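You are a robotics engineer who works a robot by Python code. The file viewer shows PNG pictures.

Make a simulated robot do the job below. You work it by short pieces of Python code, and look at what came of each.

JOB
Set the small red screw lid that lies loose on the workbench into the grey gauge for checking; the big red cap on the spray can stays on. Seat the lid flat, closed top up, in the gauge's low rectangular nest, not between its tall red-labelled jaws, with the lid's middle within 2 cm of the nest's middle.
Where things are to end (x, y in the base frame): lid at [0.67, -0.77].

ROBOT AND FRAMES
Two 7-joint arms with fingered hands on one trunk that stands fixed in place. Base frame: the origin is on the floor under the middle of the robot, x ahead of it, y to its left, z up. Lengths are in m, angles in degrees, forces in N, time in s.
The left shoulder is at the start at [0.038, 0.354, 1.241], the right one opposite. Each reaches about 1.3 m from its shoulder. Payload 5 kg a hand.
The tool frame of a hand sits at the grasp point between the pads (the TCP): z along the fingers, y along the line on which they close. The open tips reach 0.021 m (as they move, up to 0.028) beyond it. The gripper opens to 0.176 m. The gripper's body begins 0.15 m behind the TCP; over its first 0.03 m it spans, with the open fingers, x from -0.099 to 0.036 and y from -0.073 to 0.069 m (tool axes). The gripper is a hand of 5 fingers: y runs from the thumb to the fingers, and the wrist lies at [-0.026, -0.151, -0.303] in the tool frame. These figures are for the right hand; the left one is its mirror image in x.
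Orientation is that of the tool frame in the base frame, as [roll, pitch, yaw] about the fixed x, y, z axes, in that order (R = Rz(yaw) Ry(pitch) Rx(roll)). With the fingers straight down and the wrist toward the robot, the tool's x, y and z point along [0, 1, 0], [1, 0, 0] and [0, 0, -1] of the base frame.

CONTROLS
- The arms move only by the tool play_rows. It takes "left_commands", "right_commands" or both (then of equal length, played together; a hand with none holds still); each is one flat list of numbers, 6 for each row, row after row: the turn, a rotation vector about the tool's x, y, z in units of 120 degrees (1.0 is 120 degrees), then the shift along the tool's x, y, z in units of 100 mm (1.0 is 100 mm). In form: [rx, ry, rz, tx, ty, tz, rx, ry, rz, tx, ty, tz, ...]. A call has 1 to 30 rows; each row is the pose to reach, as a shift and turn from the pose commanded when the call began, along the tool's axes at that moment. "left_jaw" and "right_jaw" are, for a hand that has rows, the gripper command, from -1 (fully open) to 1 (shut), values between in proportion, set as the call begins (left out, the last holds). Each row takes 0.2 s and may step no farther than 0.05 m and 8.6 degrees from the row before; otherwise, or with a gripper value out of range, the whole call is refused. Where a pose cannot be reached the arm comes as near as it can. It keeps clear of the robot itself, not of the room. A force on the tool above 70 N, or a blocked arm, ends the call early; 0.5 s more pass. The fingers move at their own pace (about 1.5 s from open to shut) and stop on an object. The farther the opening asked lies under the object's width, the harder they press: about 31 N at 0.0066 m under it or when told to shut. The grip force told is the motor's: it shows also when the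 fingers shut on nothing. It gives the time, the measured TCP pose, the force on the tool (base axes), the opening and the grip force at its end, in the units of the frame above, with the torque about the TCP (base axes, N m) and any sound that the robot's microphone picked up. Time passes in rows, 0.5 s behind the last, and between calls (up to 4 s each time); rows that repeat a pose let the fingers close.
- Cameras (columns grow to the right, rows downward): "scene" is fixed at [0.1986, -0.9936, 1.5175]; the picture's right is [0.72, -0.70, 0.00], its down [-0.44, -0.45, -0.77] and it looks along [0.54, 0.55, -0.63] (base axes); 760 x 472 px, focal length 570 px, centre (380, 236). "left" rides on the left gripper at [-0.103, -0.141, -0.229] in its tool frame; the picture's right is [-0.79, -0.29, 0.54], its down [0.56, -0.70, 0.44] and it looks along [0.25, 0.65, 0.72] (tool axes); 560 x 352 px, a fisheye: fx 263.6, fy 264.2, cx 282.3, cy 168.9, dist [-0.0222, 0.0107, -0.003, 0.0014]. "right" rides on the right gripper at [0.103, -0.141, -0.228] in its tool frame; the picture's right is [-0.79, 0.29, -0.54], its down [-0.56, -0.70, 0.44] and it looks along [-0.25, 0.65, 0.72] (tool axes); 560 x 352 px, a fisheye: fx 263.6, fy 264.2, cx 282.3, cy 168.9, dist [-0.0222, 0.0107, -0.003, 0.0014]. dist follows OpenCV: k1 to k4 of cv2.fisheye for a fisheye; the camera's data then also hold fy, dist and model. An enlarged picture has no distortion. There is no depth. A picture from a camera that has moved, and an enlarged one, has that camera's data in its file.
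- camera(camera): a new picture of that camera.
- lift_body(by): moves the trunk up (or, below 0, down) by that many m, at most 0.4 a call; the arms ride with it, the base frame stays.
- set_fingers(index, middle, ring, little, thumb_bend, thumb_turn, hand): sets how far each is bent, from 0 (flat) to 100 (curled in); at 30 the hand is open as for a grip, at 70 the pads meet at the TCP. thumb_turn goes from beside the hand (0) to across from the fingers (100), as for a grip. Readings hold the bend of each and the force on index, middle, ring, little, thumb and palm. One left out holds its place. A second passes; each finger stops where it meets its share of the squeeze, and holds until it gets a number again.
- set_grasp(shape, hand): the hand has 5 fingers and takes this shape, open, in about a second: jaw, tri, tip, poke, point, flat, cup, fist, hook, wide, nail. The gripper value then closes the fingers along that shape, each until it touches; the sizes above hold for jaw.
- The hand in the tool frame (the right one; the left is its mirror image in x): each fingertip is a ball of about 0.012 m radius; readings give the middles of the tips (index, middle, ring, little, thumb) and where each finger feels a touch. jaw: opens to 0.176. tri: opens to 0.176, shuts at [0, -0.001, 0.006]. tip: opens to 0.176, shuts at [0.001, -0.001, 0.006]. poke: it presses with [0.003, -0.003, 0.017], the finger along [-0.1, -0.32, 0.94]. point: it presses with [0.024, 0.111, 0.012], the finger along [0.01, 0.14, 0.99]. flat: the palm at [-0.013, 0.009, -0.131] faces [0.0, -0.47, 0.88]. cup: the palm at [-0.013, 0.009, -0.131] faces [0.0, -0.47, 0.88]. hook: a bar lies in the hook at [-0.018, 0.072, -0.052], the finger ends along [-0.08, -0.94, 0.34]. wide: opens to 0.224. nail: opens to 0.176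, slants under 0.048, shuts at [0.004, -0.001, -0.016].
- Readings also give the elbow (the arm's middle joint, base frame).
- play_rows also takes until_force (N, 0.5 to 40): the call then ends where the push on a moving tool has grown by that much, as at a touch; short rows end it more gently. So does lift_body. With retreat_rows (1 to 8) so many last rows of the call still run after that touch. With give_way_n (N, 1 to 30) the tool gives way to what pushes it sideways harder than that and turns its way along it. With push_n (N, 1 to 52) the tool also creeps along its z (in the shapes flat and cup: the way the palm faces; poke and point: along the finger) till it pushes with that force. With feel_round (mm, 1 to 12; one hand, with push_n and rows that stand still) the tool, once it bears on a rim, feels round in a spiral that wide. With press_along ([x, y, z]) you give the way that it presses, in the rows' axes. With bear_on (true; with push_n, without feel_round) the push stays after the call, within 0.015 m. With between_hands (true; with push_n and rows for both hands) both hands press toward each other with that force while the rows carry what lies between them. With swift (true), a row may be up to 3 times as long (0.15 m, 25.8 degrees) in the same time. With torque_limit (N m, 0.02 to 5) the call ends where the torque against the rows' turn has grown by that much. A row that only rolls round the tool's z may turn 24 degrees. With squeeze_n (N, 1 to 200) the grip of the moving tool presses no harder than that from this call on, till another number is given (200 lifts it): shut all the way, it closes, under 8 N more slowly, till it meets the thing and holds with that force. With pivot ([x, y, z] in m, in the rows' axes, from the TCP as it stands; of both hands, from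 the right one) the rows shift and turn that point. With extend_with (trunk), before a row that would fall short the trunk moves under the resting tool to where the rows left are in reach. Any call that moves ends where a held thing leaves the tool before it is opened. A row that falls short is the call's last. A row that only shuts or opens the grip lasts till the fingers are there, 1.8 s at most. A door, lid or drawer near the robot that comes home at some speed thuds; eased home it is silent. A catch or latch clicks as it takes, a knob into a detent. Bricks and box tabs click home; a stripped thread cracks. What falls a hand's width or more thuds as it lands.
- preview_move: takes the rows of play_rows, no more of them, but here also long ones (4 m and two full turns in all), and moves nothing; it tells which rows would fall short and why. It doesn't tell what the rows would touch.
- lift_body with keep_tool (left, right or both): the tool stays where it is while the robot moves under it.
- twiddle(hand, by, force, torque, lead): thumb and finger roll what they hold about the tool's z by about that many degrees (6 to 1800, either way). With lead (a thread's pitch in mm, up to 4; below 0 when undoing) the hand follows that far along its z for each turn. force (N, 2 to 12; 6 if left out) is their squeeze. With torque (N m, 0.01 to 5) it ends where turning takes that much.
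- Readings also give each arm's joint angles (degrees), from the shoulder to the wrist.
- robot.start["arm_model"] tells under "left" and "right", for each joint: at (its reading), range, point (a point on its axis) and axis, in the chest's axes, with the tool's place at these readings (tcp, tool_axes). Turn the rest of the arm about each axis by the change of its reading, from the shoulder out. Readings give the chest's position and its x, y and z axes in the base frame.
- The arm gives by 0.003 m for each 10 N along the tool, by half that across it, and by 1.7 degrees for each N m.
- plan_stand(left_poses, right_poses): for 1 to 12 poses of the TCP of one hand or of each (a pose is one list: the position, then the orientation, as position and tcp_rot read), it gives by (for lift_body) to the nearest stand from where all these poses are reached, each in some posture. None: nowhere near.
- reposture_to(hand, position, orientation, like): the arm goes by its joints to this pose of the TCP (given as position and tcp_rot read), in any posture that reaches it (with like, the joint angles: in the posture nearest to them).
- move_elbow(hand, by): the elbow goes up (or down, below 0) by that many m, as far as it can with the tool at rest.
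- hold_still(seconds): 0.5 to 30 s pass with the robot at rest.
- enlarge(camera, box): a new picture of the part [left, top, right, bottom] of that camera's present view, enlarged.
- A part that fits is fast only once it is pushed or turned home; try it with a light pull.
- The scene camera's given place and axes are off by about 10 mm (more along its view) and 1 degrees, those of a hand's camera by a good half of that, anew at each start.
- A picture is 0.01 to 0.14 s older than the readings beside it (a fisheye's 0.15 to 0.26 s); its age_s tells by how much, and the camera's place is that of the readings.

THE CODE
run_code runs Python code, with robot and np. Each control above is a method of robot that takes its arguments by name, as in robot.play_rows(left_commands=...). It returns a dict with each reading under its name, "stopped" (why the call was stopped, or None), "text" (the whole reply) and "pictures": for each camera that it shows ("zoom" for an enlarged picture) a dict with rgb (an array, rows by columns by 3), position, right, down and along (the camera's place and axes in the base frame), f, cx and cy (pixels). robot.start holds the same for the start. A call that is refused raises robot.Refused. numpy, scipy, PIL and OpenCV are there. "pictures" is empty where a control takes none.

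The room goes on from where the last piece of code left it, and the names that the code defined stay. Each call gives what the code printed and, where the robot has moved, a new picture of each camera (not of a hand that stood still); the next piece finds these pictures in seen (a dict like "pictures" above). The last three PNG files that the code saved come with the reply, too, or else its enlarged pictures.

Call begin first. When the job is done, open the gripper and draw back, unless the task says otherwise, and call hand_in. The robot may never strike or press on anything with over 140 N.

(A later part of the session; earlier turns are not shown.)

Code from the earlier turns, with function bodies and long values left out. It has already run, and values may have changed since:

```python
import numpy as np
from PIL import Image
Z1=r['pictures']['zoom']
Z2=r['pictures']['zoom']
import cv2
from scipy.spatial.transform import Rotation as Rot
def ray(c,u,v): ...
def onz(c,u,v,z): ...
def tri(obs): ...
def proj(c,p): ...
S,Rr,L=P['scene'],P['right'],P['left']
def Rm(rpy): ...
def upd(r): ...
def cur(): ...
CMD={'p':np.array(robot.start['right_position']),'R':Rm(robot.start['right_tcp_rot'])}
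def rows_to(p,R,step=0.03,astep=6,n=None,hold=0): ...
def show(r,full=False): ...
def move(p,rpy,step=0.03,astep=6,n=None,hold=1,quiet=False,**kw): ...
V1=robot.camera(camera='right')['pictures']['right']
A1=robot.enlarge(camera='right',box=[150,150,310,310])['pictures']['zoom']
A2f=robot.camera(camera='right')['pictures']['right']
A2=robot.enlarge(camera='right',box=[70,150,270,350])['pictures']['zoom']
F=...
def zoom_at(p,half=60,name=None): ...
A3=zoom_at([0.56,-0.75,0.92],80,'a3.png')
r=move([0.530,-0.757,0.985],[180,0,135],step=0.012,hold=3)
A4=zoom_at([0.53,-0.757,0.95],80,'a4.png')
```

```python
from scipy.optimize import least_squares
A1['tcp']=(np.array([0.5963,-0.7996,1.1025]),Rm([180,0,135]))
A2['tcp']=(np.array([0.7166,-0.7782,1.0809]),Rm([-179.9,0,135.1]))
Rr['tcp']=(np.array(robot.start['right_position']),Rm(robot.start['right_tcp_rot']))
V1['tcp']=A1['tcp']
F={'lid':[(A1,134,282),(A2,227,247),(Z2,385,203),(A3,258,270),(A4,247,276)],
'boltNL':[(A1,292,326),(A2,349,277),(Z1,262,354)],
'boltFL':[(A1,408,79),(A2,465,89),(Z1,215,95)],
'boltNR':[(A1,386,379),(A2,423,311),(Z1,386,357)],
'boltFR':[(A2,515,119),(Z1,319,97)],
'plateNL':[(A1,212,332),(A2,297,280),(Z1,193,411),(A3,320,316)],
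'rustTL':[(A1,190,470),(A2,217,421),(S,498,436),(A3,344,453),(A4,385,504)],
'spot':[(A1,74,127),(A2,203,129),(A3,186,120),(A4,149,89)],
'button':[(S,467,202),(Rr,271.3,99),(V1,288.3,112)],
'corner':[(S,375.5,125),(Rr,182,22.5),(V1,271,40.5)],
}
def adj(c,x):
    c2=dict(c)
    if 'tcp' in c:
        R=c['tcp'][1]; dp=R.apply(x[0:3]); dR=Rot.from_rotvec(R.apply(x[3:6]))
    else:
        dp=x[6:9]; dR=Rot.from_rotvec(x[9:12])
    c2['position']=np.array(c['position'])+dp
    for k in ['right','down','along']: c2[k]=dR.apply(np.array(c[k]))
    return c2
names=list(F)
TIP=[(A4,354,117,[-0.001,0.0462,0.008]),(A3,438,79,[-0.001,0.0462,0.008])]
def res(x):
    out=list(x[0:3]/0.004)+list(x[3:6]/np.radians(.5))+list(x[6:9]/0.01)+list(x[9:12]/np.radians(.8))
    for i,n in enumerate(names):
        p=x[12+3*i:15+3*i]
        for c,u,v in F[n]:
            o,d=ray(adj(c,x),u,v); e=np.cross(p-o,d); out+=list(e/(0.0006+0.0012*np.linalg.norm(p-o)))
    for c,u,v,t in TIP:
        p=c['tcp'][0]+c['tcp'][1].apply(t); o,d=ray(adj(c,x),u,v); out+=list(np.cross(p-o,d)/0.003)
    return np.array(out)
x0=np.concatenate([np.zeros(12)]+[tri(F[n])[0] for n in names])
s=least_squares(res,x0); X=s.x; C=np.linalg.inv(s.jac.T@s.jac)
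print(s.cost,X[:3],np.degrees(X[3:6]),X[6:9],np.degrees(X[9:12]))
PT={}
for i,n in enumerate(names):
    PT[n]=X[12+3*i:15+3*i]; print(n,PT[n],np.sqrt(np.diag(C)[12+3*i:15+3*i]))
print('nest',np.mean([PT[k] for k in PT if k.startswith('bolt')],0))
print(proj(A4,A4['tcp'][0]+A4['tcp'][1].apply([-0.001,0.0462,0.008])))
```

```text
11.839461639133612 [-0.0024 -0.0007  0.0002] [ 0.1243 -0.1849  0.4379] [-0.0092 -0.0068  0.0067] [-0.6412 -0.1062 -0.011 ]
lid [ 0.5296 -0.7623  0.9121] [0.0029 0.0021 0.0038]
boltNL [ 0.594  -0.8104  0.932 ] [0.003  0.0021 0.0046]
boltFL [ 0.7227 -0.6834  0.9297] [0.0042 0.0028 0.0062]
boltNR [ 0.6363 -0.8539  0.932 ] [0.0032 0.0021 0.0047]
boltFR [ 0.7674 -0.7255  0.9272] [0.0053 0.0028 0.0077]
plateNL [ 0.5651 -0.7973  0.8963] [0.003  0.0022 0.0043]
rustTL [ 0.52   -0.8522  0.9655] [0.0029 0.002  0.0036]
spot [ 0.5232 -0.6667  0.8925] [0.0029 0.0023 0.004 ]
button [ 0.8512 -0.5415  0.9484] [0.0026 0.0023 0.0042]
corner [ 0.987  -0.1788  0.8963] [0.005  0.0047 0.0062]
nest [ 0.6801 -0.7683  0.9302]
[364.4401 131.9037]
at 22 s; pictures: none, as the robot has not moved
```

```python
r=move([0.531,-0.761,0.94],[180,0,135],step=0.01,hold=2)
A5=zoom_at([0.53,-0.76,0.92],60,'a5.png')
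r=move([0.531,-0.761,0.898],[180,0,135],step=0.002,hold=0,until_force=2.0)
print(r['text'])
A6=zoom_at([0.53,-0.76,0.91],60,'a6.png')
```

```text
time_s 23.6
stopped None
right_position [0.5291, -0.7603, 0.941]
right_tcp_rot [180.0, 0.0, 134.8]
right_wrist_force [0.0, 0.1, -0.4]
right_finger_gap 0.0666
right_grasp_force 0.0
right_finger forces [0.1, 0.1, 0.0, 0.0, 0.0, 0.1]
right_joint angles [44.8, 107.6, -53.0, 103.0, 133.6, -53.3, -60.8]
right_elbow [-0.0283, -0.839, 1.3512]
+ left_mean force [0.04, -0.51, -0.03]
+ right_mean force [0.01, -0.09, -0.26]
+ right joints allow a turn about the tool's z of [50.0, -80.0]
NOTE stopped/short: stopped in row 12 (right hand): the force on the tool changed by as much as was asked; the commanded pose now lies on the row's line, as far along as the tool got
time_s 26.4
stopped stopped in row 12 (right hand): the force on the tool changed by as much as was asked; the commanded pose now lies on the row's line, as far along as the tool got
right_position [0.5288, -0.7615, 0.9221]
right_tcp_rot [180.0, 0.0, 134.8]
right_wrist_force [0.4, 0.6, 0.6]
right_finger_gap 0.0666
right_grasp_force 0.0
right_finger forces [0.5, 0.0, 0.1, 0.0, 0.0, 0.1]
right_joint angles [44.5, 107.0, -54.5, 102.8, 133.6, -51.8, -62.0]
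right_elbow [-0.0224, -0.8397, 1.3432]
+ right_touch [[0.0052, 0.0508, 0.0218], None, None, None, None]
+ right joints allow a turn about the tool's z of [40.0, -140.0]
+ stopped in row 12 (right hand) the force on the tool changed by as much as was asked; the commanded pose now lies on the row's line, as far along as the tool got
time_s: 26.4
left_position: [0.7478, -0.1481, 1.1092]
left_tcp_rot: [-179.9, 0.0, 90.2]
left_wrist_force: [0.9, 0.4, 0.7]
left_wrist_torque: [-0.01, -0.02, 0.0]
left_finger_gap: 0.1754
left_grasp_force: 0.0
left_shape: jaw
left_bend: [30.0, 30.0, 30.0, 30.0, 30.0, 97.0]
left_finger forces: [0.0, 0.0, 0.0, 0.0, 0.1, 0.0]
left_fingertips: [[-0.0103, 0.0998, 0.0057], [0.0191, 0.1, 0.0073], [0.048, 0.1012, 0.0004], [0.0751, 0.0989, -0.0323], [0.0003, -0.1002, 0.0042]]
left_joint angles: [82.5, -7.7, -55.0, 88.0, 31.9, -115.6, 64.7]
left_elbow: [0.5211, 0.2594, 1.1628]
right_position: [0.5288, -0.7615, 0.9221]
right_tcp_rot: [180.0, 0.0, 134.8]
right_wrist_force: [0.4, 0.6, 0.6]
right_wrist_torque: [0.02, -0.02, 0.0]
right_finger_gap: 0.0666
right_grasp_force: 0.0
right_shape: tip
right_bend: [54.0, 93.0, 95.0, 96.0, 55.0, 100.0]
right_finger forces: [0.5, 0.0, 0.1, 0.0, 0.0, 0.1]
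right_fingertips: [[-0.001, 0.0462, 0.008], [-0.0152, -0.0064, -0.0824], [-0.0439, -0.0116, -0.097], [-0.0645, -0.0146, -0.1091], [-0.0008, -0.0495, 0.005]]
right_touch: [[0.0052, 0.0508, 0.0218], -, -, -, -]
right_joint angles: [44.5, 107.0, -54.5, 102.8, 133.6, -51.8, -62.0]
right_elbow: [-0.0224, -0.8397, 1.3432]
right joints allow a turn about the tool's z of: [40.0, -140.0]
trunk travel left (down, up): [-0.4, 0.401]
chest position: [0.035, 0.0008, 1.2421]
chest axes: [[0.9964, 0.0, -0.0843], [0.0, 1.0, 0.0001], [0.0843, -0.0001, 0.9964]]
stopped in row 12 (right hand): the force on the tool changed by as much as was asked; the commanded pose now lies on the row's line, as far along as the tool got
at 26 s; pictures: scene, right, a5.png, a6.png
```

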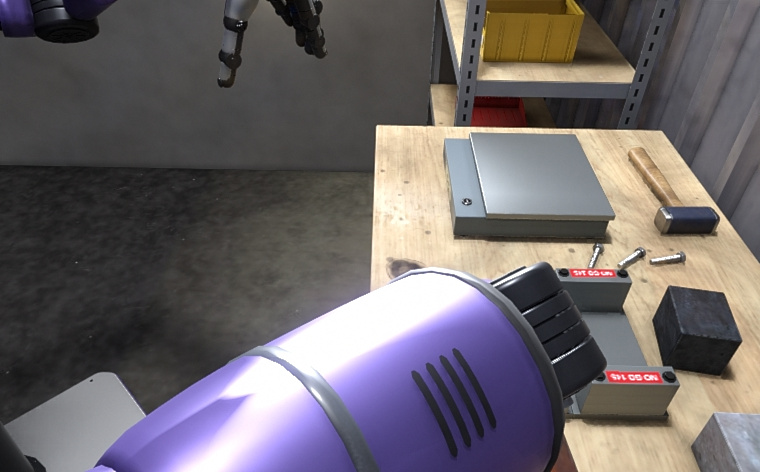

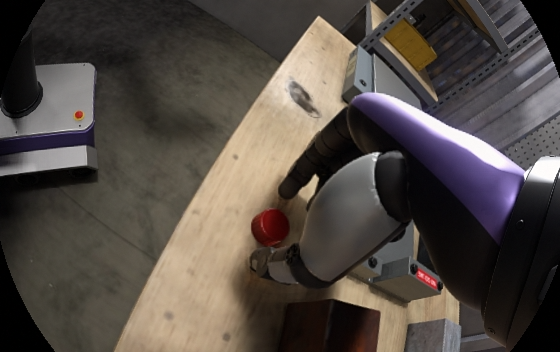

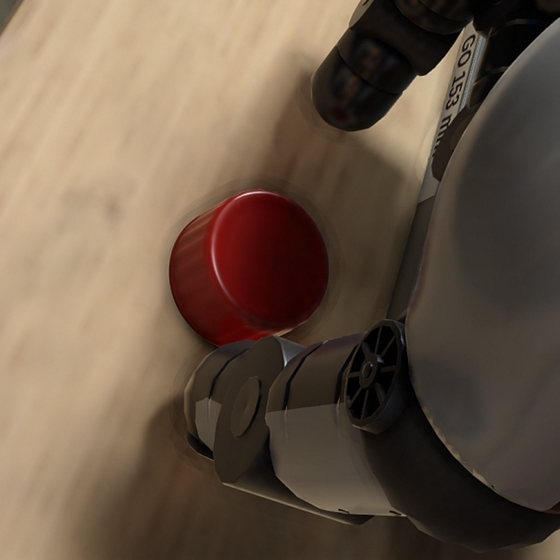

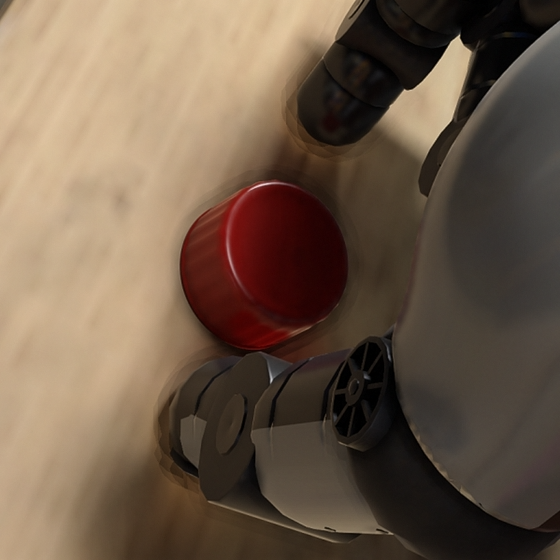

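```python
F['lid']=F['lid']+[(A5,270,256),(A6,287,251)]
_res=res
def res2(x):
    out=list(_res(x))
    i=names.index('spot'); out.append((x[14+3*i]-0.900)/0.0007)
    i=names.index('corner'); out.append((x[14+3*i]-0.900)/0.001)
    zs=[x[14+3*names.index(k)] for k in names if k.startswith('bolt')]
    out+= [(z-np.mean(zs))/0.0005 for z in zs]
    return np.array(out)
s=least_squares(res2,X); X=s.x; C=np.linalg.inv(s.jac.T@s.jac)
print(s.cost,X[:3],np.degrees(X[3:6]),X[6:9],np.degrees(X[9:12]))
for i,n in enumerate(names):
    PT[n]=X[12+3*i:15+3*i]; print(n,PT[n],np.sqrt(np.diag(C)[12+3*i:15+3*i]))
print('nest',np.mean([PT[k] for k in PT if k.startswith('bolt')],0))
p,R=A6['tcp']
print('lid in tool',R.inv().apply(PT['lid']-p))
def overlay(c,cen,rad,zs,name,extra=[]):
    im=c['rgb'].copy(); ca=adj(c,X)
    for z in zs:
        for a in np.linspace(0,2*np.pi,60):
            u,v=proj(ca,[cen[0]+rad*np.cos(a),cen[1]+rad*np.sin(a),z]); cv2.circle(im,(int(round(u)),int(round(v))),1,(0,255,0),-1)
    for q in extra:
        u,v=proj(ca,q); cv2.circle(im,(int(round(u)),int(round(v))),3,(0,255,255),-1)
    Image.fromarray(im).save(name)
overlay(A6,PT['lid'],0.019,[0.900,PT['lid'][2]],'o.png',[p+R.apply(t) for t in [[-0.001,0.0462,0.008],[-0.0008,-0.0495,0.005],[0.0052,0.0508,0.0218]]])
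```

```text
14.924577111260911 [-0.0014 -0.0032 -0.0037] [ 0.0262 -0.1898  0.4375] [-0.0119 -0.0079  0.0093] [-0.5679 -0.2341  0.003 ]
lid [ 0.5273 -0.7631  0.9182] [0.0025 0.0018 0.0026]
boltNL [ 0.5921 -0.811   0.9361] [0.0025 0.0019 0.0032]
boltFL [ 0.7196 -0.6847  0.9361] [0.0029 0.0021 0.0032]
boltNR [ 0.6344 -0.8544  0.9361] [0.0027 0.0018 0.0032]
boltFR [ 0.7625 -0.7272  0.9361] [0.003  0.002  0.0032]
plateNL [ 0.5631 -0.7978  0.9009] [0.0026 0.0018 0.0036]
rustTL [ 0.5179 -0.8528  0.9696] [0.0025 0.0018 0.0027]
spot [ 0.5205 -0.6683  0.8998] [0.0022 0.0017 0.0007]
button [ 0.8512 -0.5408  0.9517] [0.0026 0.0022 0.0029]
corner [ 0.9874 -0.1768  0.9   ] [0.0036 0.0036 0.001 ]
nest [ 0.6771 -0.7693  0.9361]
lid in tool [-0.0001 -0.0022  0.0039]
at 26 s; pictures: o.png
```

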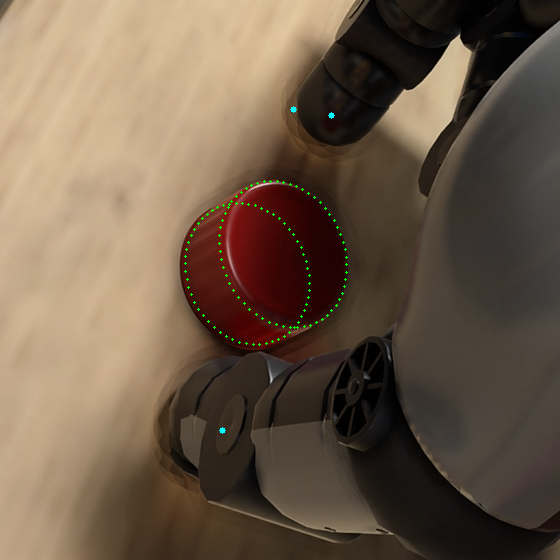

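```python
def rel(d_base=(0,0,0),rv=(0,0,0),step=0.004,hold=1,**kw):
    p=CMD['p']+np.array(d_base); R=CMD['R']*Rot.from_rotvec(rv,degrees=True)
    return move(p,R,step=step,hold=hold,**kw)
CMD['p'],CMD['R']=cur()
r=rel(CMD['R'].apply([0.001,-0.002,-0.0015]),hold=1,quiet=True)
r=rel(hold=5,right_jaw=0.43,squeeze_n=6)
print(r['right_fingertips'])
A7=zoom_at([0.53,-0.76,0.91],50,'a7.png')
```

```text
time_s 28.9
stopped None
right_position [0.5262, -0.7608, 0.9213]
right_tcp_rot [-180.0, 0.0, 135.0]
right_wrist_force [0.0, 0.3, -0.2]
right_finger_gap 0.048
right_grasp_force 0.1
right_finger forces [0.7, 0.0, 0.0, 0.2, 0.0, 0.0]
right_joint angles [44.7, 107.4, -54.8, 103.1, 133.9, -51.7, -62.3]
right_elbow [-0.0265, -0.8426, 1.3473]
+ left_mean force [0.04, 0.01, -0.1]
+ right_mean force [-0.15, 0.04, 0.44]
+ right_touch [[0.0043, 0.0419, 0.0218], None, None, None, None]
+ right joints allow a turn about the tool's z of [40.0, -80.0]
[[0.0002, 0.0374, 0.0071], [-0.0143, -0.007, -0.0832], [-0.0436, -0.0131, -0.0974], [-0.064, -0.0143, -0.1084], [0.0002, -0.0385, 0.0059]]
at 29 s; pictures: scene, right, a7.png
```

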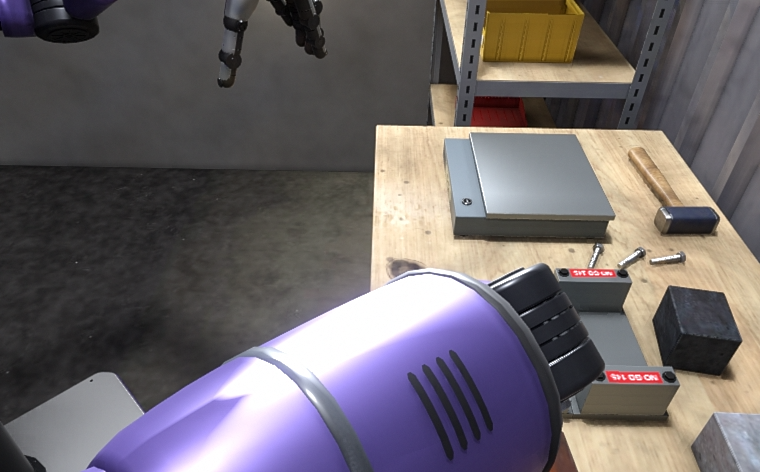

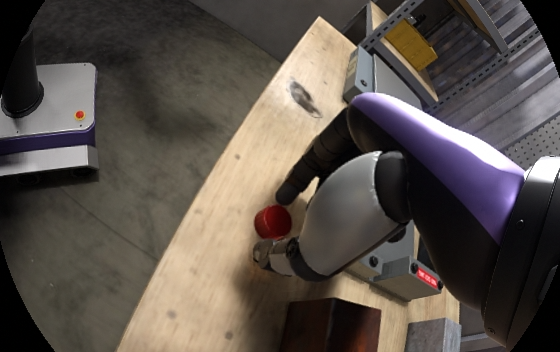

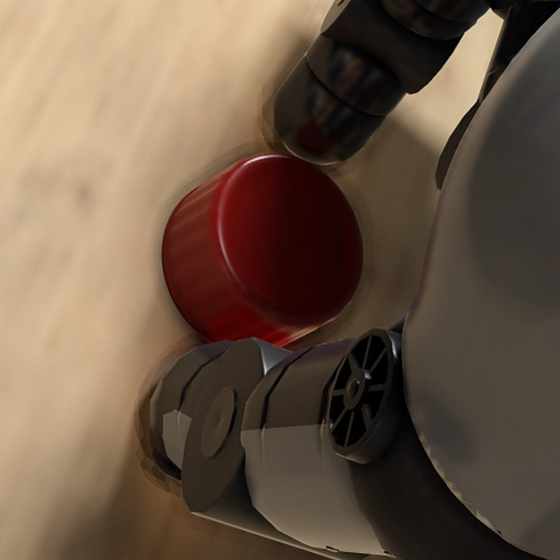

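```python
r=rel([0,0,0.0015],hold=2)
r=rel(hold=9,right_jaw=1.0,squeeze_n=6)
print(r['right_fingertips'])
A8=zoom_at([0.53,-0.76,0.91],50,'a8.png')
```

```text
time_s 29.8
stopped None
right_position [0.527, -0.7621, 0.9248]
right_tcp_rot [-180.0, 0.0, 135.0]
right_wrist_force [-0.6, 0.5, -0.7]
right_finger_gap 0.0483
right_grasp_force 0.0
right_finger forces [0.0, 0.0, 0.1, 0.1, 0.0, 0.0]
right_joint angles [44.7, 107.4, -54.6, 103.1, 133.8, -51.8, -62.1]
right_elbow [-0.0225, -0.8378, 1.3443]
+ left_mean force [0.09, -0.35, 0.05]
+ right_mean force [0.32, -0.14, 0.14]
+ right joints allow a turn about the tool's z of [40.0, -80.0]
time_s 32.5
stopped None
right_position [0.527, -0.7621, 0.9247]
right_tcp_rot [-180.0, 0.0, 135.0]
right_wrist_force [0.6, -0.1, 0.5]
right_finger_gap 0.0325
right_grasp_force 5.7
right_finger forces [6.1, 0.0, 0.0, 0.1, 6.0, 0.1]
right_joint angles [44.7, 107.4, -54.6, 103.1, 133.8, -51.8, -62.1]
right_elbow [-0.0225, -0.8378, 1.3443]
+ left_mean force [-0.12, -0.01, -0.09]
+ right_mean force [-0.13, 0.12, 0.19]
+ right_touch [[0.0009, 0.0192, 0.0066], None, None, None, [0.0023, -0.02, 0.0043]]
+ right joints allow a turn about the tool's z of [40.0, -80.0]
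[[0.0014, 0.0288, 0.0068], [-0.0147, -0.0038, -0.1016], [-0.0446, -0.0081, -0.114], [-0.0652, -0.0104, -0.1241], [0.0, -0.0321, 0.0045]]
at 33 s; pictures: scene, right, a8.png
```

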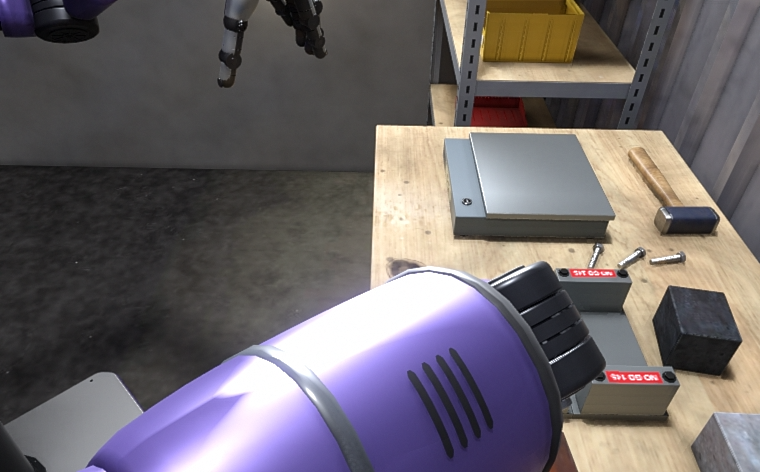

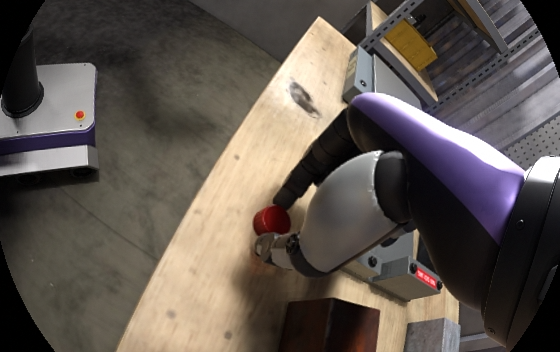

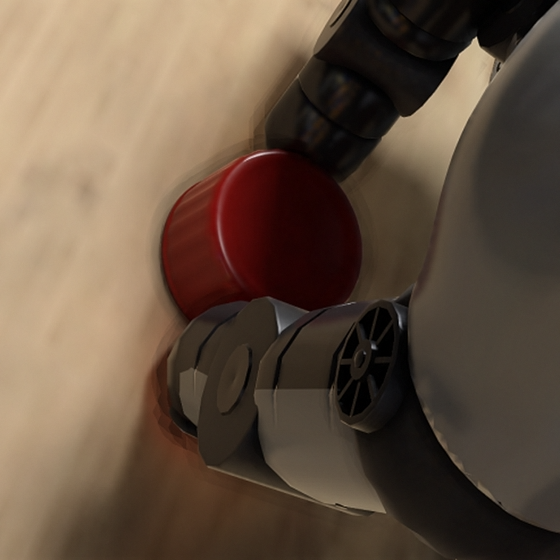

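```python
r=rel([0,0,0.012],step=0.002,hold=3)
print(r['right_fingertips'])
A9=zoom_at([0.53,-0.76,0.922],50,'a9.png')
```

```text
time_s 34.6
stopped None
right_position [0.5276, -0.7591, 0.935]
right_tcp_rot [179.9, 0.1, 134.8]
right_wrist_force [1.0, 0.0, -0.1]
right_finger_gap 0.0325
right_grasp_force 6.2
right_finger forces [6.1, 0.0, 0.0, 0.1, 6.0, 0.0]
right_joint angles [45.0, 107.7, -53.7, 103.1, 133.7, -52.8, -61.2]
right_elbow [-0.0284, -0.8373, 1.348]
+ left_mean force [-0.02, -0.26, -0.04]
+ right_mean force [0.08, 0.48, 0.4]
+ right_touch [[0.0009, 0.0191, 0.0063], None, None, None, [0.0018, -0.02, 0.0037]]
+ right joints allow a turn about the tool's z of [40.0, -80.0]
[[0.0014, 0.0288, 0.0068], [-0.0147, -0.0038, -0.1016], [-0.0446, -0.0081, -0.114], [-0.0652, -0.0104, -0.1241], [0.0, -0.0321, 0.0045]]
at 35 s; pictures: scene, right, a9.png
```

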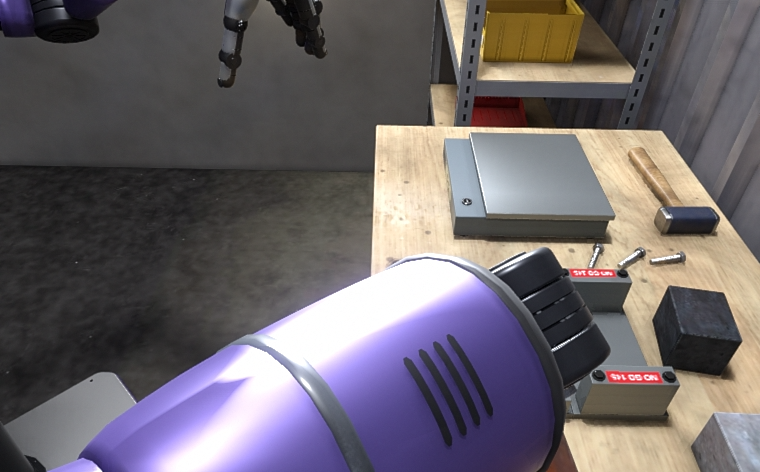

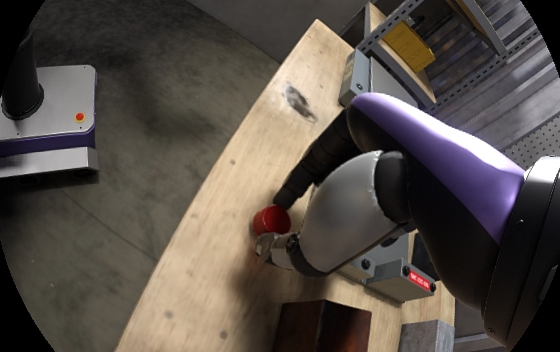

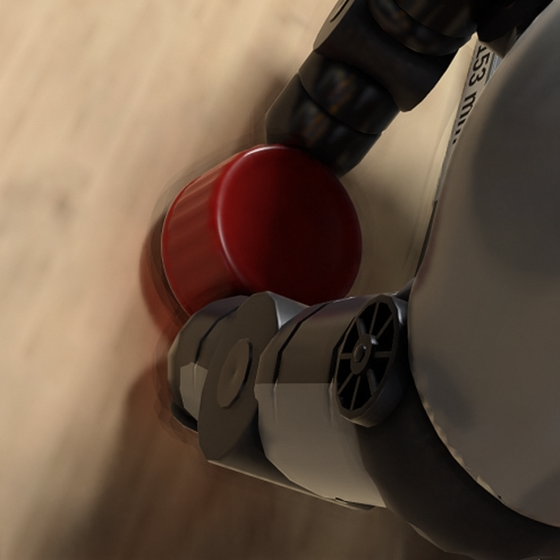

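```python
r=move([0.528,-0.761,1.0],[180,0,135],step=0.008,hold=1,quiet=True)
r=move([0.675,-0.770,1.0],[180,0,135],step=0.01,hold=3)
B1=zoom_at([0.675,-0.77,0.94],80,'b1.png')
```

```text
time_s 41.3
stopped None
right_position [0.6751, -0.7688, 0.999]
right_tcp_rot [-179.9, 0.2, 135.1]
right_wrist_force [-0.1, 0.3, 0.2]
right_finger_gap 0.0331
right_grasp_force 5.5
right_finger forces [5.6, 0.1, 0.1, 0.0, 5.7, 0.0]
right_joint angles [49.4, 82.0, -30.7, 84.5, 109.2, -77.5, -46.2]
right_elbow [0.1259, -0.8456, 1.2003]
+ left_mean force [0.2, 0.13, -0.06]
+ right_mean force [0.19, -0.04, -0.02]
+ right_touch [[0.0013, 0.0174, 0.0072], None, None, None, [-0.0003, -0.0195, 0.0054]]
+ right joints allow a turn about the tool's z of [120.0, -60.0]
at 41 s; pictures: scene, right, b1.png
```

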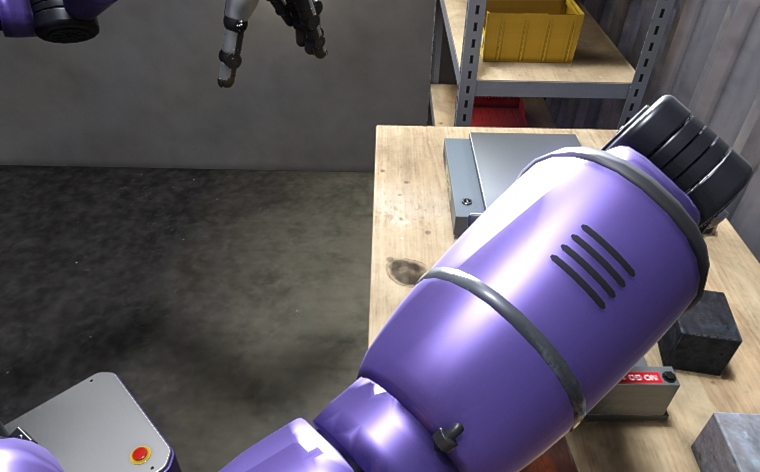

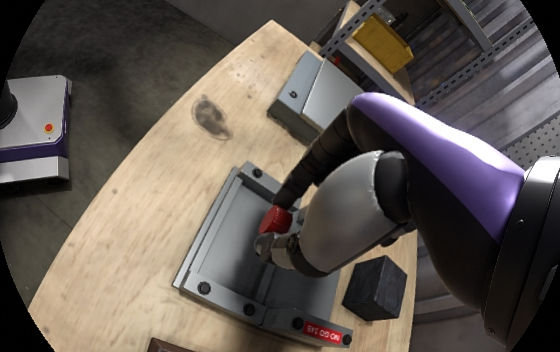

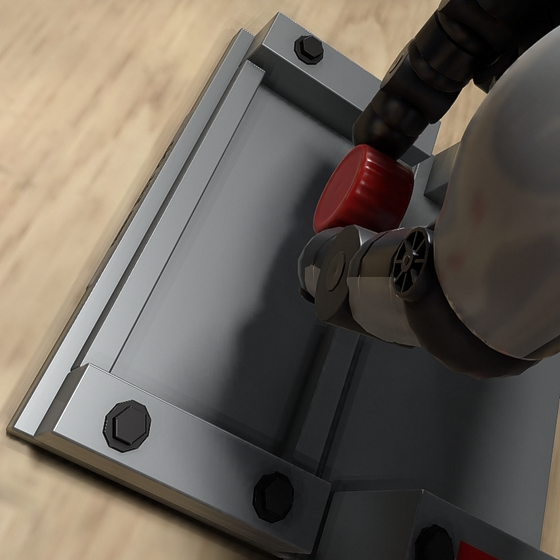

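```python
B2=zoom_at([0.675,-0.77,0.99],40,'b2.png')
r=upd(robot.hold_still(seconds=0.5));show(r,True)
B3=zoom_at([0.675,-0.77,0.99],40,'b3.png')
Lc=robot.camera(camera='left')['pictures']['left']
print(proj(Lc,[0.675,-0.77,0.99]))
```

```text
time_s 41.8
stopped None
right_position [0.675, -0.7688, 0.999]
right_tcp_rot [-179.9, 0.0, 134.9]
right_wrist_force [0.2, 0.5, -0.4]
right_finger_gap 0.0331
right_grasp_force 5.9
right_finger forces [5.6, 0.1, 0.1, 0.1, 5.6, 0.0]
right_joint angles [49.4, 82.0, -30.7, 84.5, 109.2, -77.5, -46.2]
right_elbow [0.1259, -0.8456, 1.2003]
right_fingertips [[0.0007, 0.0279, 0.0071], [-0.0147, -0.0038, -0.1016], [-0.0446, -0.0081, -0.114], [-0.0652, -0.0104, -0.1241], [0.0, -0.0321, 0.0045]]
right_bend [62.0, 100.0, 100.0, 100.0, 62.0, 100.0]
right_wrist_torque [-0.01, 0.0, 0.0]
+ left_mean force [-0.29, 0.31, 0.17]
+ right_mean force [-0.12, 0.03, 0.14]
+ right_touch [[0.0002, 0.0182, 0.0067], None, None, None, [0.0001, -0.0202, 0.0065]]
[608.6606  66.0854]
at 42 s; pictures: scene, b2.png, b3.png
```

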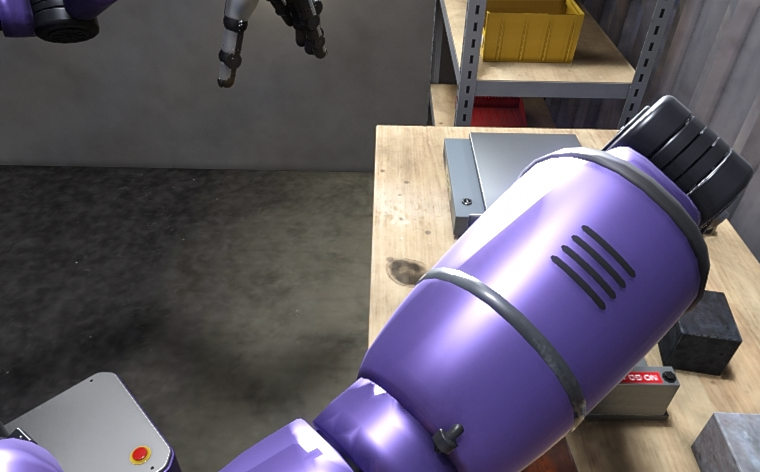

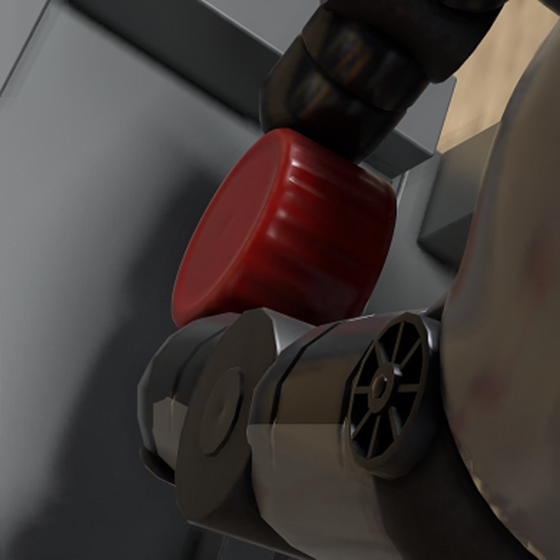

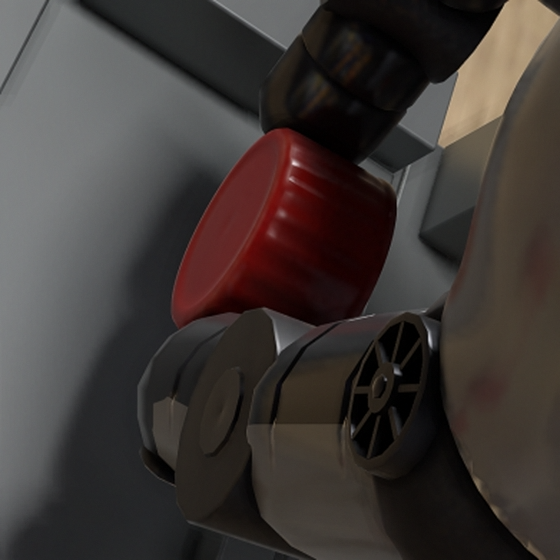

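```python
def redmask(c):
    a=c['rgb'].astype(float); a=cv2.GaussianBlur(a,(0,0),1.0)
    m=((a[...,0]>1.9*a[...,1])&(a[...,0]>1.9*a[...,2])&(a[...,0]>22)).astype(np.uint8)
    m=cv2.morphologyEx(m,cv2.MORPH_CLOSE,np.ones((5,5),np.uint8))
    return m
def lidpts(topc,axis,rad,h,n=90):
    axis=np.array(axis)/np.linalg.norm(axis); e1=np.cross(axis,[0.3,0.9,0.1]);e1/=np.linalg.norm(e1);e2=np.cross(axis,e1)
    a=np.linspace(0,2*np.pi,n,endpoint=False); ring=np.outer(np.cos(a),e1)+np.outer(np.sin(a),e2)
    return topc+ring*(rad-0.0018), topc-axis*0.0015+ring*(rad-0.0003), topc-axis*h+ring*rad
def draw(c,topc_t,axis_t,rad,h,name):
    p,R=c['tcp']; ca=adj(c,X); im=np.clip(255*(c['rgb']/255.)**0.7,0,255).astype(np.uint8).copy()
    for ring,col in zip(lidpts(np.array(topc_t),axis_t,rad,h),[(0,255,0),(0,255,255),(255,255,0)]):
        for q in ring:
            u,v=proj(ca,p+R.apply(q)); cv2.circle(im,(int(round(u)),int(round(v))),1,col,-1)
    Image.fromarray(im).save(name)
def sil_res(c,pts,topc_t,axis_t,rad,h):
    p,R=c['tcp']; ca=adj(c,X)
    allp=np.vstack(lidpts(np.array(topc_t),axis_t,rad,h)); uv=np.array([proj(ca,p+R.apply(q)) for q in allp])
    from scipy.spatial import ConvexHull
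    H=ConvexHull(uv); return [np.max(H.equations[:,:2]@np.array(q)+H.equations[:,2]) for q in pts]
S7=[(162,255),(168,215),(200,188),(240,163),(270,154),(320,172),(350,210),(362,250),(352,292),(325,323),(172,300),(195,330)]
def f(x):
    return sil_res(A7,S7,[x[0],x[1],0.9213-0.900-x[3]],[0,0,-1],x[2],x[3])
s7=least_squares(f,[0,0,0.019,0.022],diff_step=1e-3,x_scale=0.001);print(s7.x,s7.fun)
rad,h=s7.x[2:]
draw(A7,[s7.x[0],s7.x[1],0.0213-h],[0,0,-1],rad,h,'o1.png')
SB=[(283,128),(262,137),(225,175),(190,230),(172,290),(176,318),(320,146),(360,165),(392,184),(398,205),(386,258),(362,308)]
def ax(t,u): return Rot.from_euler('yx',[-t,u],degrees=True).apply([0,0,-1])
def g(x):
    a=ax(x[3],x[4]); 
    piv=np.array([0.0003,-0.001,0.0062]); d=piv-x[:3]; off=d-a*(d@a)
    return list(sil_res(B3,SB,x[:3],a,rad,h))+list(off/0.0007)
sb=least_squares(g,[0.004,0.0001,0.006,80,1],diff_step=1e-3,x_scale=[.001,.001,.001,1,1]);print(sb.x,ax(*sb.x[3:]),sb.fun)
draw(B3,sb.x[:3],ax(*sb.x[3:]),rad,h,'o2.png')
```

```text
[-0.001   0.0012  0.0191  0.022 ] [-0.7083  2.7692 -0.5201 -0.8234 -0.6003  0.0105  0.0552  1.2766 -1.4547
  0.9242 -0.0571 -0.7794]
[ 0.0081 -0.0009  0.0081 94.7289  2.5196] [ 0.9966 -0.0036  0.0824] [-1.8697 -2.3458  0.3271  3.0911 -0.1983 -2.4258 -1.518   1.4544  0.7432
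 -0.0149 -0.6096 -1.4313  0.1425 -0.2058 -1.7335]
at 42 s; pictures: o1.png, o2.png
```

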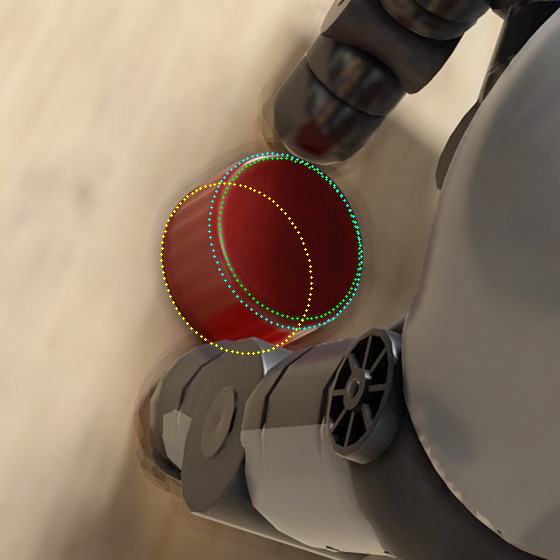

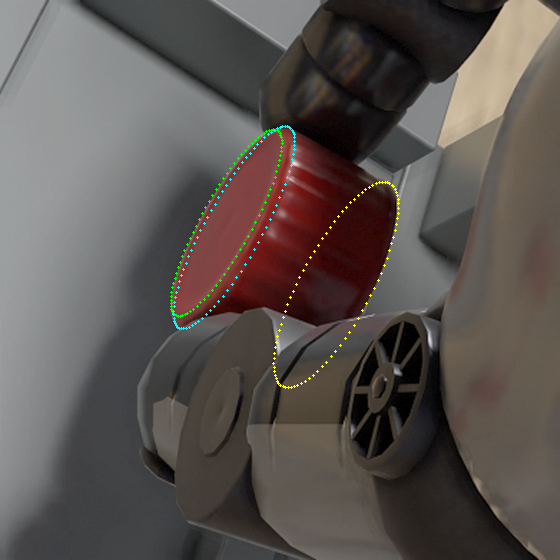

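```python
def Rt(yaw,t):
    # tilt so that tool +x rises by t degrees
    return Rm([180,0,yaw])*Rot.from_euler('y',t,degrees=True)
print(Rt(135,30).as_matrix())
def path_rows(wps):
    p0,R0=CMD['p'],CMD['R']; rows=[]
    for p,R in wps:
        rows+=list((R0.inv()*R).as_rotvec(degrees=True)/120)+list(R0.inv().apply(np.array(p)-p0)/0.1)
    return [float(x) for x in rows]
P0=[0.675,-0.77,1.02];P1=[0.675,-0.77,0.93]
w=[(P0,Rt(135,t)) for t in [0,10,20,30,40]]+[(P1,Rt(135,40))]
print(robot.preview_move(right_commands=path_rows(w))['text'])
w=[(P0,Rt(y,0)) for y in np.linspace(135,-40,12)]+[(P0,Rt(-40,t)) for t in [10,20,30,40]]+[(P1,Rt(-40,40))]
print(robot.preview_move(right_commands=path_rows(w))['text'])
w=[(P0,Rt(y,0)) for y in np.linspace(135,45,6)]+[(P0,Rt(y,t)) for y,t in zip(np.linspace(35,-40,9),np.linspace(5,40,9))]+[(P1,Rt(-40,40))]
print(robot.preview_move(right_commands=path_rows(w))['text'])
# nest geometry
Z1a=adj(Z1,X);B1a=adj(B1,X);A1a=adj(A1,X);A2a=adj(A2,X)
print('floor far-left corner',tri([(Z1a,201,148),(B1a,262,85),(A1a,374,106)]))
print('rail top far-left inner',tri([(Z1a,197,134),(B1a,266,69),(A1a,376,96)]))
print('blk top',tri([(Z1a,215,338),(B1a,88,364),(A1a,266,289)]))
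print('jaw top',tri([(Z1a,473,292),(B1a,425,490),(A2a,492,309)]))
print('plate corner top',tri([(Z1a,193,411),(B1a,14,427),(A1a,217,330)]))
```

```text
[[-0.6124  0.7071 -0.3536]
 [ 0.6124  0.7071  0.3536]
 [ 0.5     0.     -0.866 ]]
every row is in reach
right fingertips at the last pose, as now bent (base frame): [[0.691, -0.745, 0.925], [0.727, -0.825, 0.998], [0.745, -0.849, 0.988], [0.76, -0.867, 0.983], [0.65, -0.789, 0.925]]
right hand would fall short: row 16, 17 (row 16: joint 6, 7 at its end (1 is at the shoulder); short by 0.002 m and 13.0 degrees; another posture of the arm reaches the last pose; with extend_with the robot looks for a place from which the rows are in reach)
right fingertips at the last pose, as now bent (base frame): [[0.661, -0.793, 0.925], [0.618, -0.716, 0.998], [0.598, -0.693, 0.988], [0.582, -0.677, 0.982], [0.698, -0.746, 0.926]]
right hand would fall short: row 15, 16 (row 15: joint 6, 7 at its end (1 is at the shoulder); short by 0.002 m and 6.0 degrees; another posture of the arm reaches the last pose; with extend_with the robot looks for a place from which the rows are in reach)
right fingertips at the last pose, as now bent (base frame): [[0.661, -0.793, 0.925], [0.618, -0.716, 0.998], [0.598, -0.693, 0.988], [0.582, -0.677, 0.982], [0.698, -0.746, 0.926]]
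floor far-left corner (array([ 0.7071, -0.6893,  0.9037]), [0.0001078919377152836, 0.0011730774548787785, 0.0011210521012268054])
rail top far-left inner (array([ 0.7067, -0.6848,  0.9123]), [0.00039143927936873994, 0.0005290931157872269, 0.0008354820196583129])
blk top (array([ 0.5832, -0.7896,  0.9375]), [0.00014557577613710104, 0.0008654267382247855, 0.0009490109234328639])
jaw top (array([ 0.6717, -0.8716,  0.9717]), [0.001608828281551589, 0.0018962674685424916, 0.0011553825797584929])
plate corner top (array([ 0.5624, -0.7989,  0.9077]), [0.0016360188672533554, 0.0018223319252119717, 0.0010539654497510487])
at 42 s; pictures: scene
```

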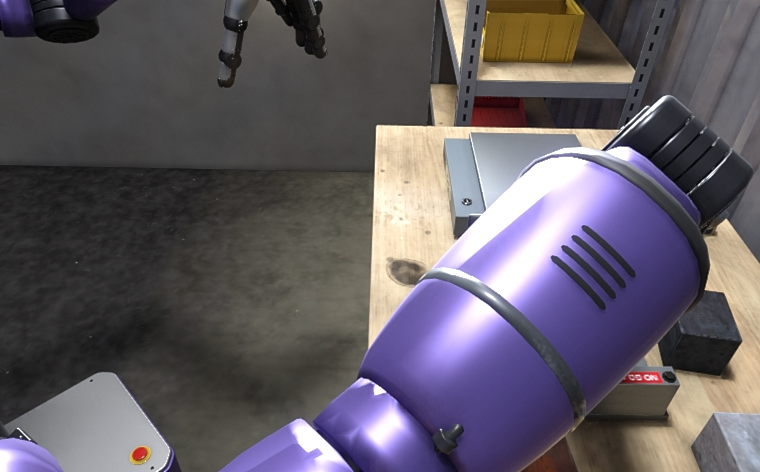

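```python
F['boltNL'].append((B1,128,423));F['boltNR'].append((B1,275,494));F['boltFL'].append((B1,310,47))
F['plateNL']=[(A1,217,330),(Z1,193,411),(B1,14,427)]
s=least_squares(res2,X); X=s.x
print(s.cost,X[:3],np.degrees(X[3:6]))
for i,n in enumerate(names): PT[n]=X[12+3*i:15+3*i]; print(n,PT[n])
NEST=np.mean([PT[k] for k in PT if k.startswith('bolt')],0);print('nest',NEST)
U=PT['boltFL']+PT['boltFR']-PT['boltNL']-PT['boltNR'];U[2]=0;U/=np.linalg.norm(U);W=np.array([U[1],-U[0],0]);print(U,W)
print('can base',onz(adj(Rr,X),431,304,0.9),'stamp',onz(adj(Rr,X),405,312,0.9),'grey blk',onz(adj(Rr,X),395,281,0.9), 'red thing',onz(adj(Rr,X),422,275,0.905))
PIV=np.array([0.0003,-0.001,0.0065])
def mvpiv(pv,R,**kw): return move(np.array(pv)-R.apply(PIV),R,**kw)
r=mvpiv([0.667,-0.765,1.0],Rt(135,18),astep=1.5,hold=2)
B4=zoom_at(cur()[0],60,'b4.png')
```

```text
16.563833499721078 [-0.0003 -0.0026 -0.0045] [ 0.1501 -0.3319  0.4651]
lid [ 0.5272 -0.7631  0.919 ]
boltNL [ 0.5909 -0.8119  0.9398]
boltFL [ 0.7175 -0.6863  0.9397]
boltNR [ 0.6332 -0.8549  0.9398]
boltFR [ 0.7605 -0.7281  0.9397]
plateNL [ 0.5618 -0.7995  0.9114]
rustTL [ 0.5177 -0.8527  0.9711]
spot [ 0.5204 -0.6683  0.8998]
button [ 0.8511 -0.5409  0.9516]
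corner [ 0.9861 -0.1782  0.8999]
nest [ 0.6755 -0.7703  0.9398]
[0.7094 0.7048 0.    ] [ 0.7048 -0.7094  0.    ]
can base [ 0.6037 -1.361   0.9   ] stamp [ 0.5356 -1.1871  0.9   ] grey blk [ 0.6168 -1.1142  0.9   ] red thing [ 0.6886 -1.2712  0.905 ]
time_s 45.0
stopped None
right_position [0.6683, -0.7646, 1.005]
right_tcp_rot [179.8, -18.1, 135.3]
right_wrist_force [-0.7, 0.2, 0.1]
right_finger_gap 0.0331
right_grasp_force 6.2
right_finger forces [5.6, 0.0, 0.0, 0.0, 5.7, 0.1]
right_joint angles [59.7, 70.7, -31.8, 66.2, 109.7, -97.4, -43.6]
right_elbow [0.2072, -0.819, 1.1627]
+ left_mean force [-0.25, -0.01, 0.44]
+ right_mean force [-0.09, -0.34, -0.3]
+ right_touch [[0.0012, 0.0177, 0.0071], None, None, None, [-0.0003, -0.0201, 0.0063]]
+ right joints allow a turn about the tool's z of [190.0, -30.0]
at 45 s; pictures: scene, right, b4.png
```

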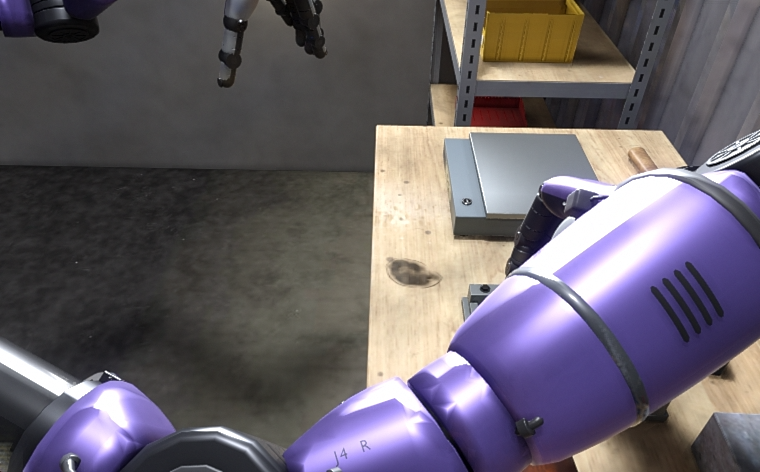

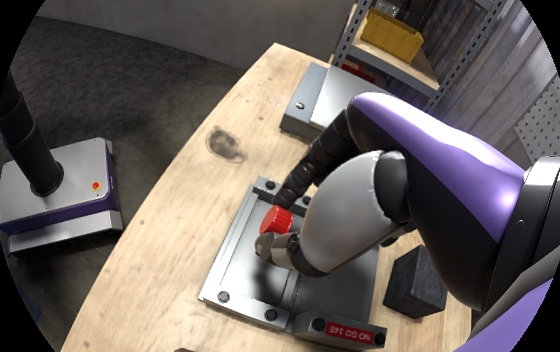

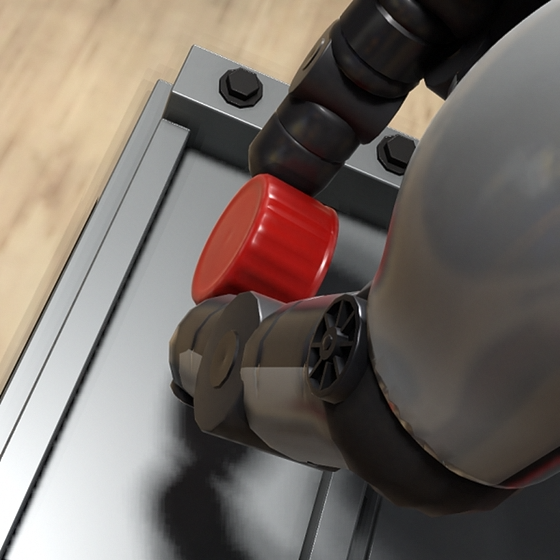

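```python
NM=np.array([0.6745,-0.770,0])
pv=NM-0.004*U-0.012*W
r=mvpiv(pv+[0,0,1.0],Rt(135,35),astep=1.5,hold=2)
if not r['stopped'] and r['right_elbow'][2]>1.09:
    r=mvpiv(pv+[0,0,0.955],Rt(135,35),step=0.004,hold=2,until_force=3)
B5=zoom_at(cur()[0],60,'b5.png')
```

```text
time_s 48.6
stopped None
right_position [0.6651, -0.7646, 1.0039]
right_tcp_rot [-179.9, -34.9, 135.3]
right_wrist_force [0.0, -0.5, -0.9]
right_finger_gap 0.0323
right_grasp_force 6.2
right_finger forces [5.6, 0.0, 0.0, 0.0, 5.5, 0.0]
right_joint angles [69.7, 60.7, -34.8, 43.9, 107.9, -112.6, -43.4]
right_elbow [0.2902, -0.7776, 1.1627]
+ left_mean force [0.06, -0.1, 0.15]
+ right_mean force [-0.01, -0.16, -0.38]
+ right_touch [[0.0006, 0.0195, 0.0066], None, None, None, [-0.0003, -0.0189, 0.0057]]
+ right joints allow a turn about the tool's z of [160.0, 0.0]
time_s 51.7
stopped None
right_position [0.6678, -0.7657, 0.9588]
right_tcp_rot [-179.9, -34.9, 135.3]
right_wrist_force [-0.4, 0.5, 0.2]
right_finger_gap 0.0319
right_grasp_force 5.9
right_finger forces [5.6, 0.0, 0.1, 0.1, 5.4, 0.0]
right_joint angles [66.2, 60.0, -34.1, 43.0, 107.5, -110.6, -46.4]
right_elbow [0.2891, -0.776, 1.1433]
+ left_mean force [-0.12, -0.01, -0.07]
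+ right_mean force [-0.32, 0.06, -0.36]
+ right_touch [[-0.0007, 0.0189, 0.0063], None, None, None, [0.0001, -0.0197, 0.0061]]
+ right joints allow a turn about the tool's z of [170.0, -10.0]
at 52 s; pictures: scene, right, b5.png
```

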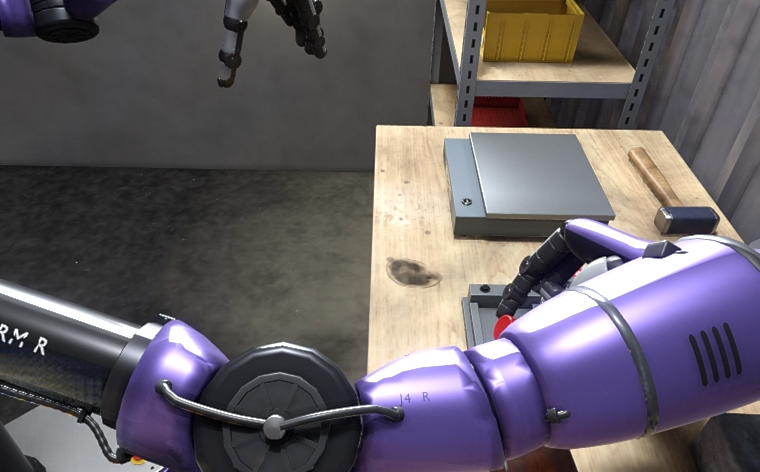

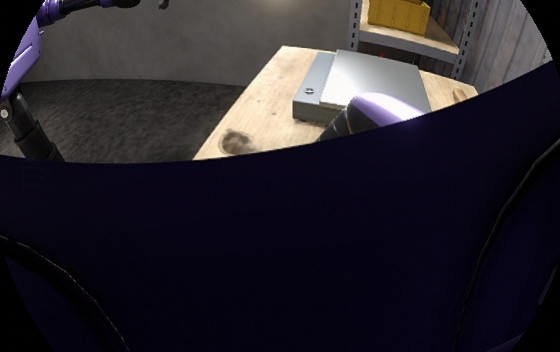

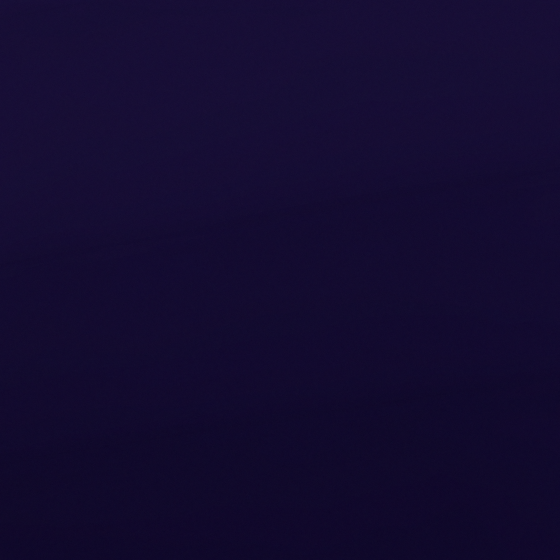

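```python
r=mvpiv(pv+[0,0,0.975],Rt(132,30),astep=1.5,step=0.005,hold=2)
r=upd(robot.move_elbow(hand='right',by=0.08));show(r)
```

```text
time_s 53.3
stopped None
right_position [0.6668, -0.764, 0.9791]
right_tcp_rot [-179.9, -30.2, 132.5]
right_wrist_force [-0.4, 0.1, -0.9]
right_finger_gap 0.0323
right_grasp_force 6.0
right_finger forces [5.4, 0.1, 0.0, 0.0, 5.5, 0.0]
right_joint angles [61.7, 64.8, -31.3, 53.5, 109.6, -104.7, -41.5]
right_elbow [0.2484, -0.797, 1.1446]
+ left_mean force [-0.13, -0.03, 0.17]
+ right_mean force [0.39, 0.22, 0.04]
+ right_touch [[0.0, 0.0196, 0.0069], None, None, None, [-0.0001, -0.0205, 0.0059]]
+ right joints allow a turn about the tool's z of [170.0, -20.0]
time_s 55.5
stopped None
right_position [0.6665, -0.7647, 0.9784]
right_tcp_rot [179.9, -30.0, 132.2]
right_wrist_force [-0.2, -0.4, 0.0]
right_finger_gap 0.0323
right_grasp_force 5.9
right_finger forces [5.5, 0.1, 0.0, 0.0, 5.5, 0.0]
right_joint angles [87.1, 71.7, -80.2, 53.8, 132.8, -93.2, -48.5]
right_elbow [0.2291, -0.8155, 1.2306]
+ right_touch [[-0.0006, 0.0188, 0.0069], None, None, None, [0.0002, -0.0196, 0.0062]]
at 56 s; pictures: scene, right
```

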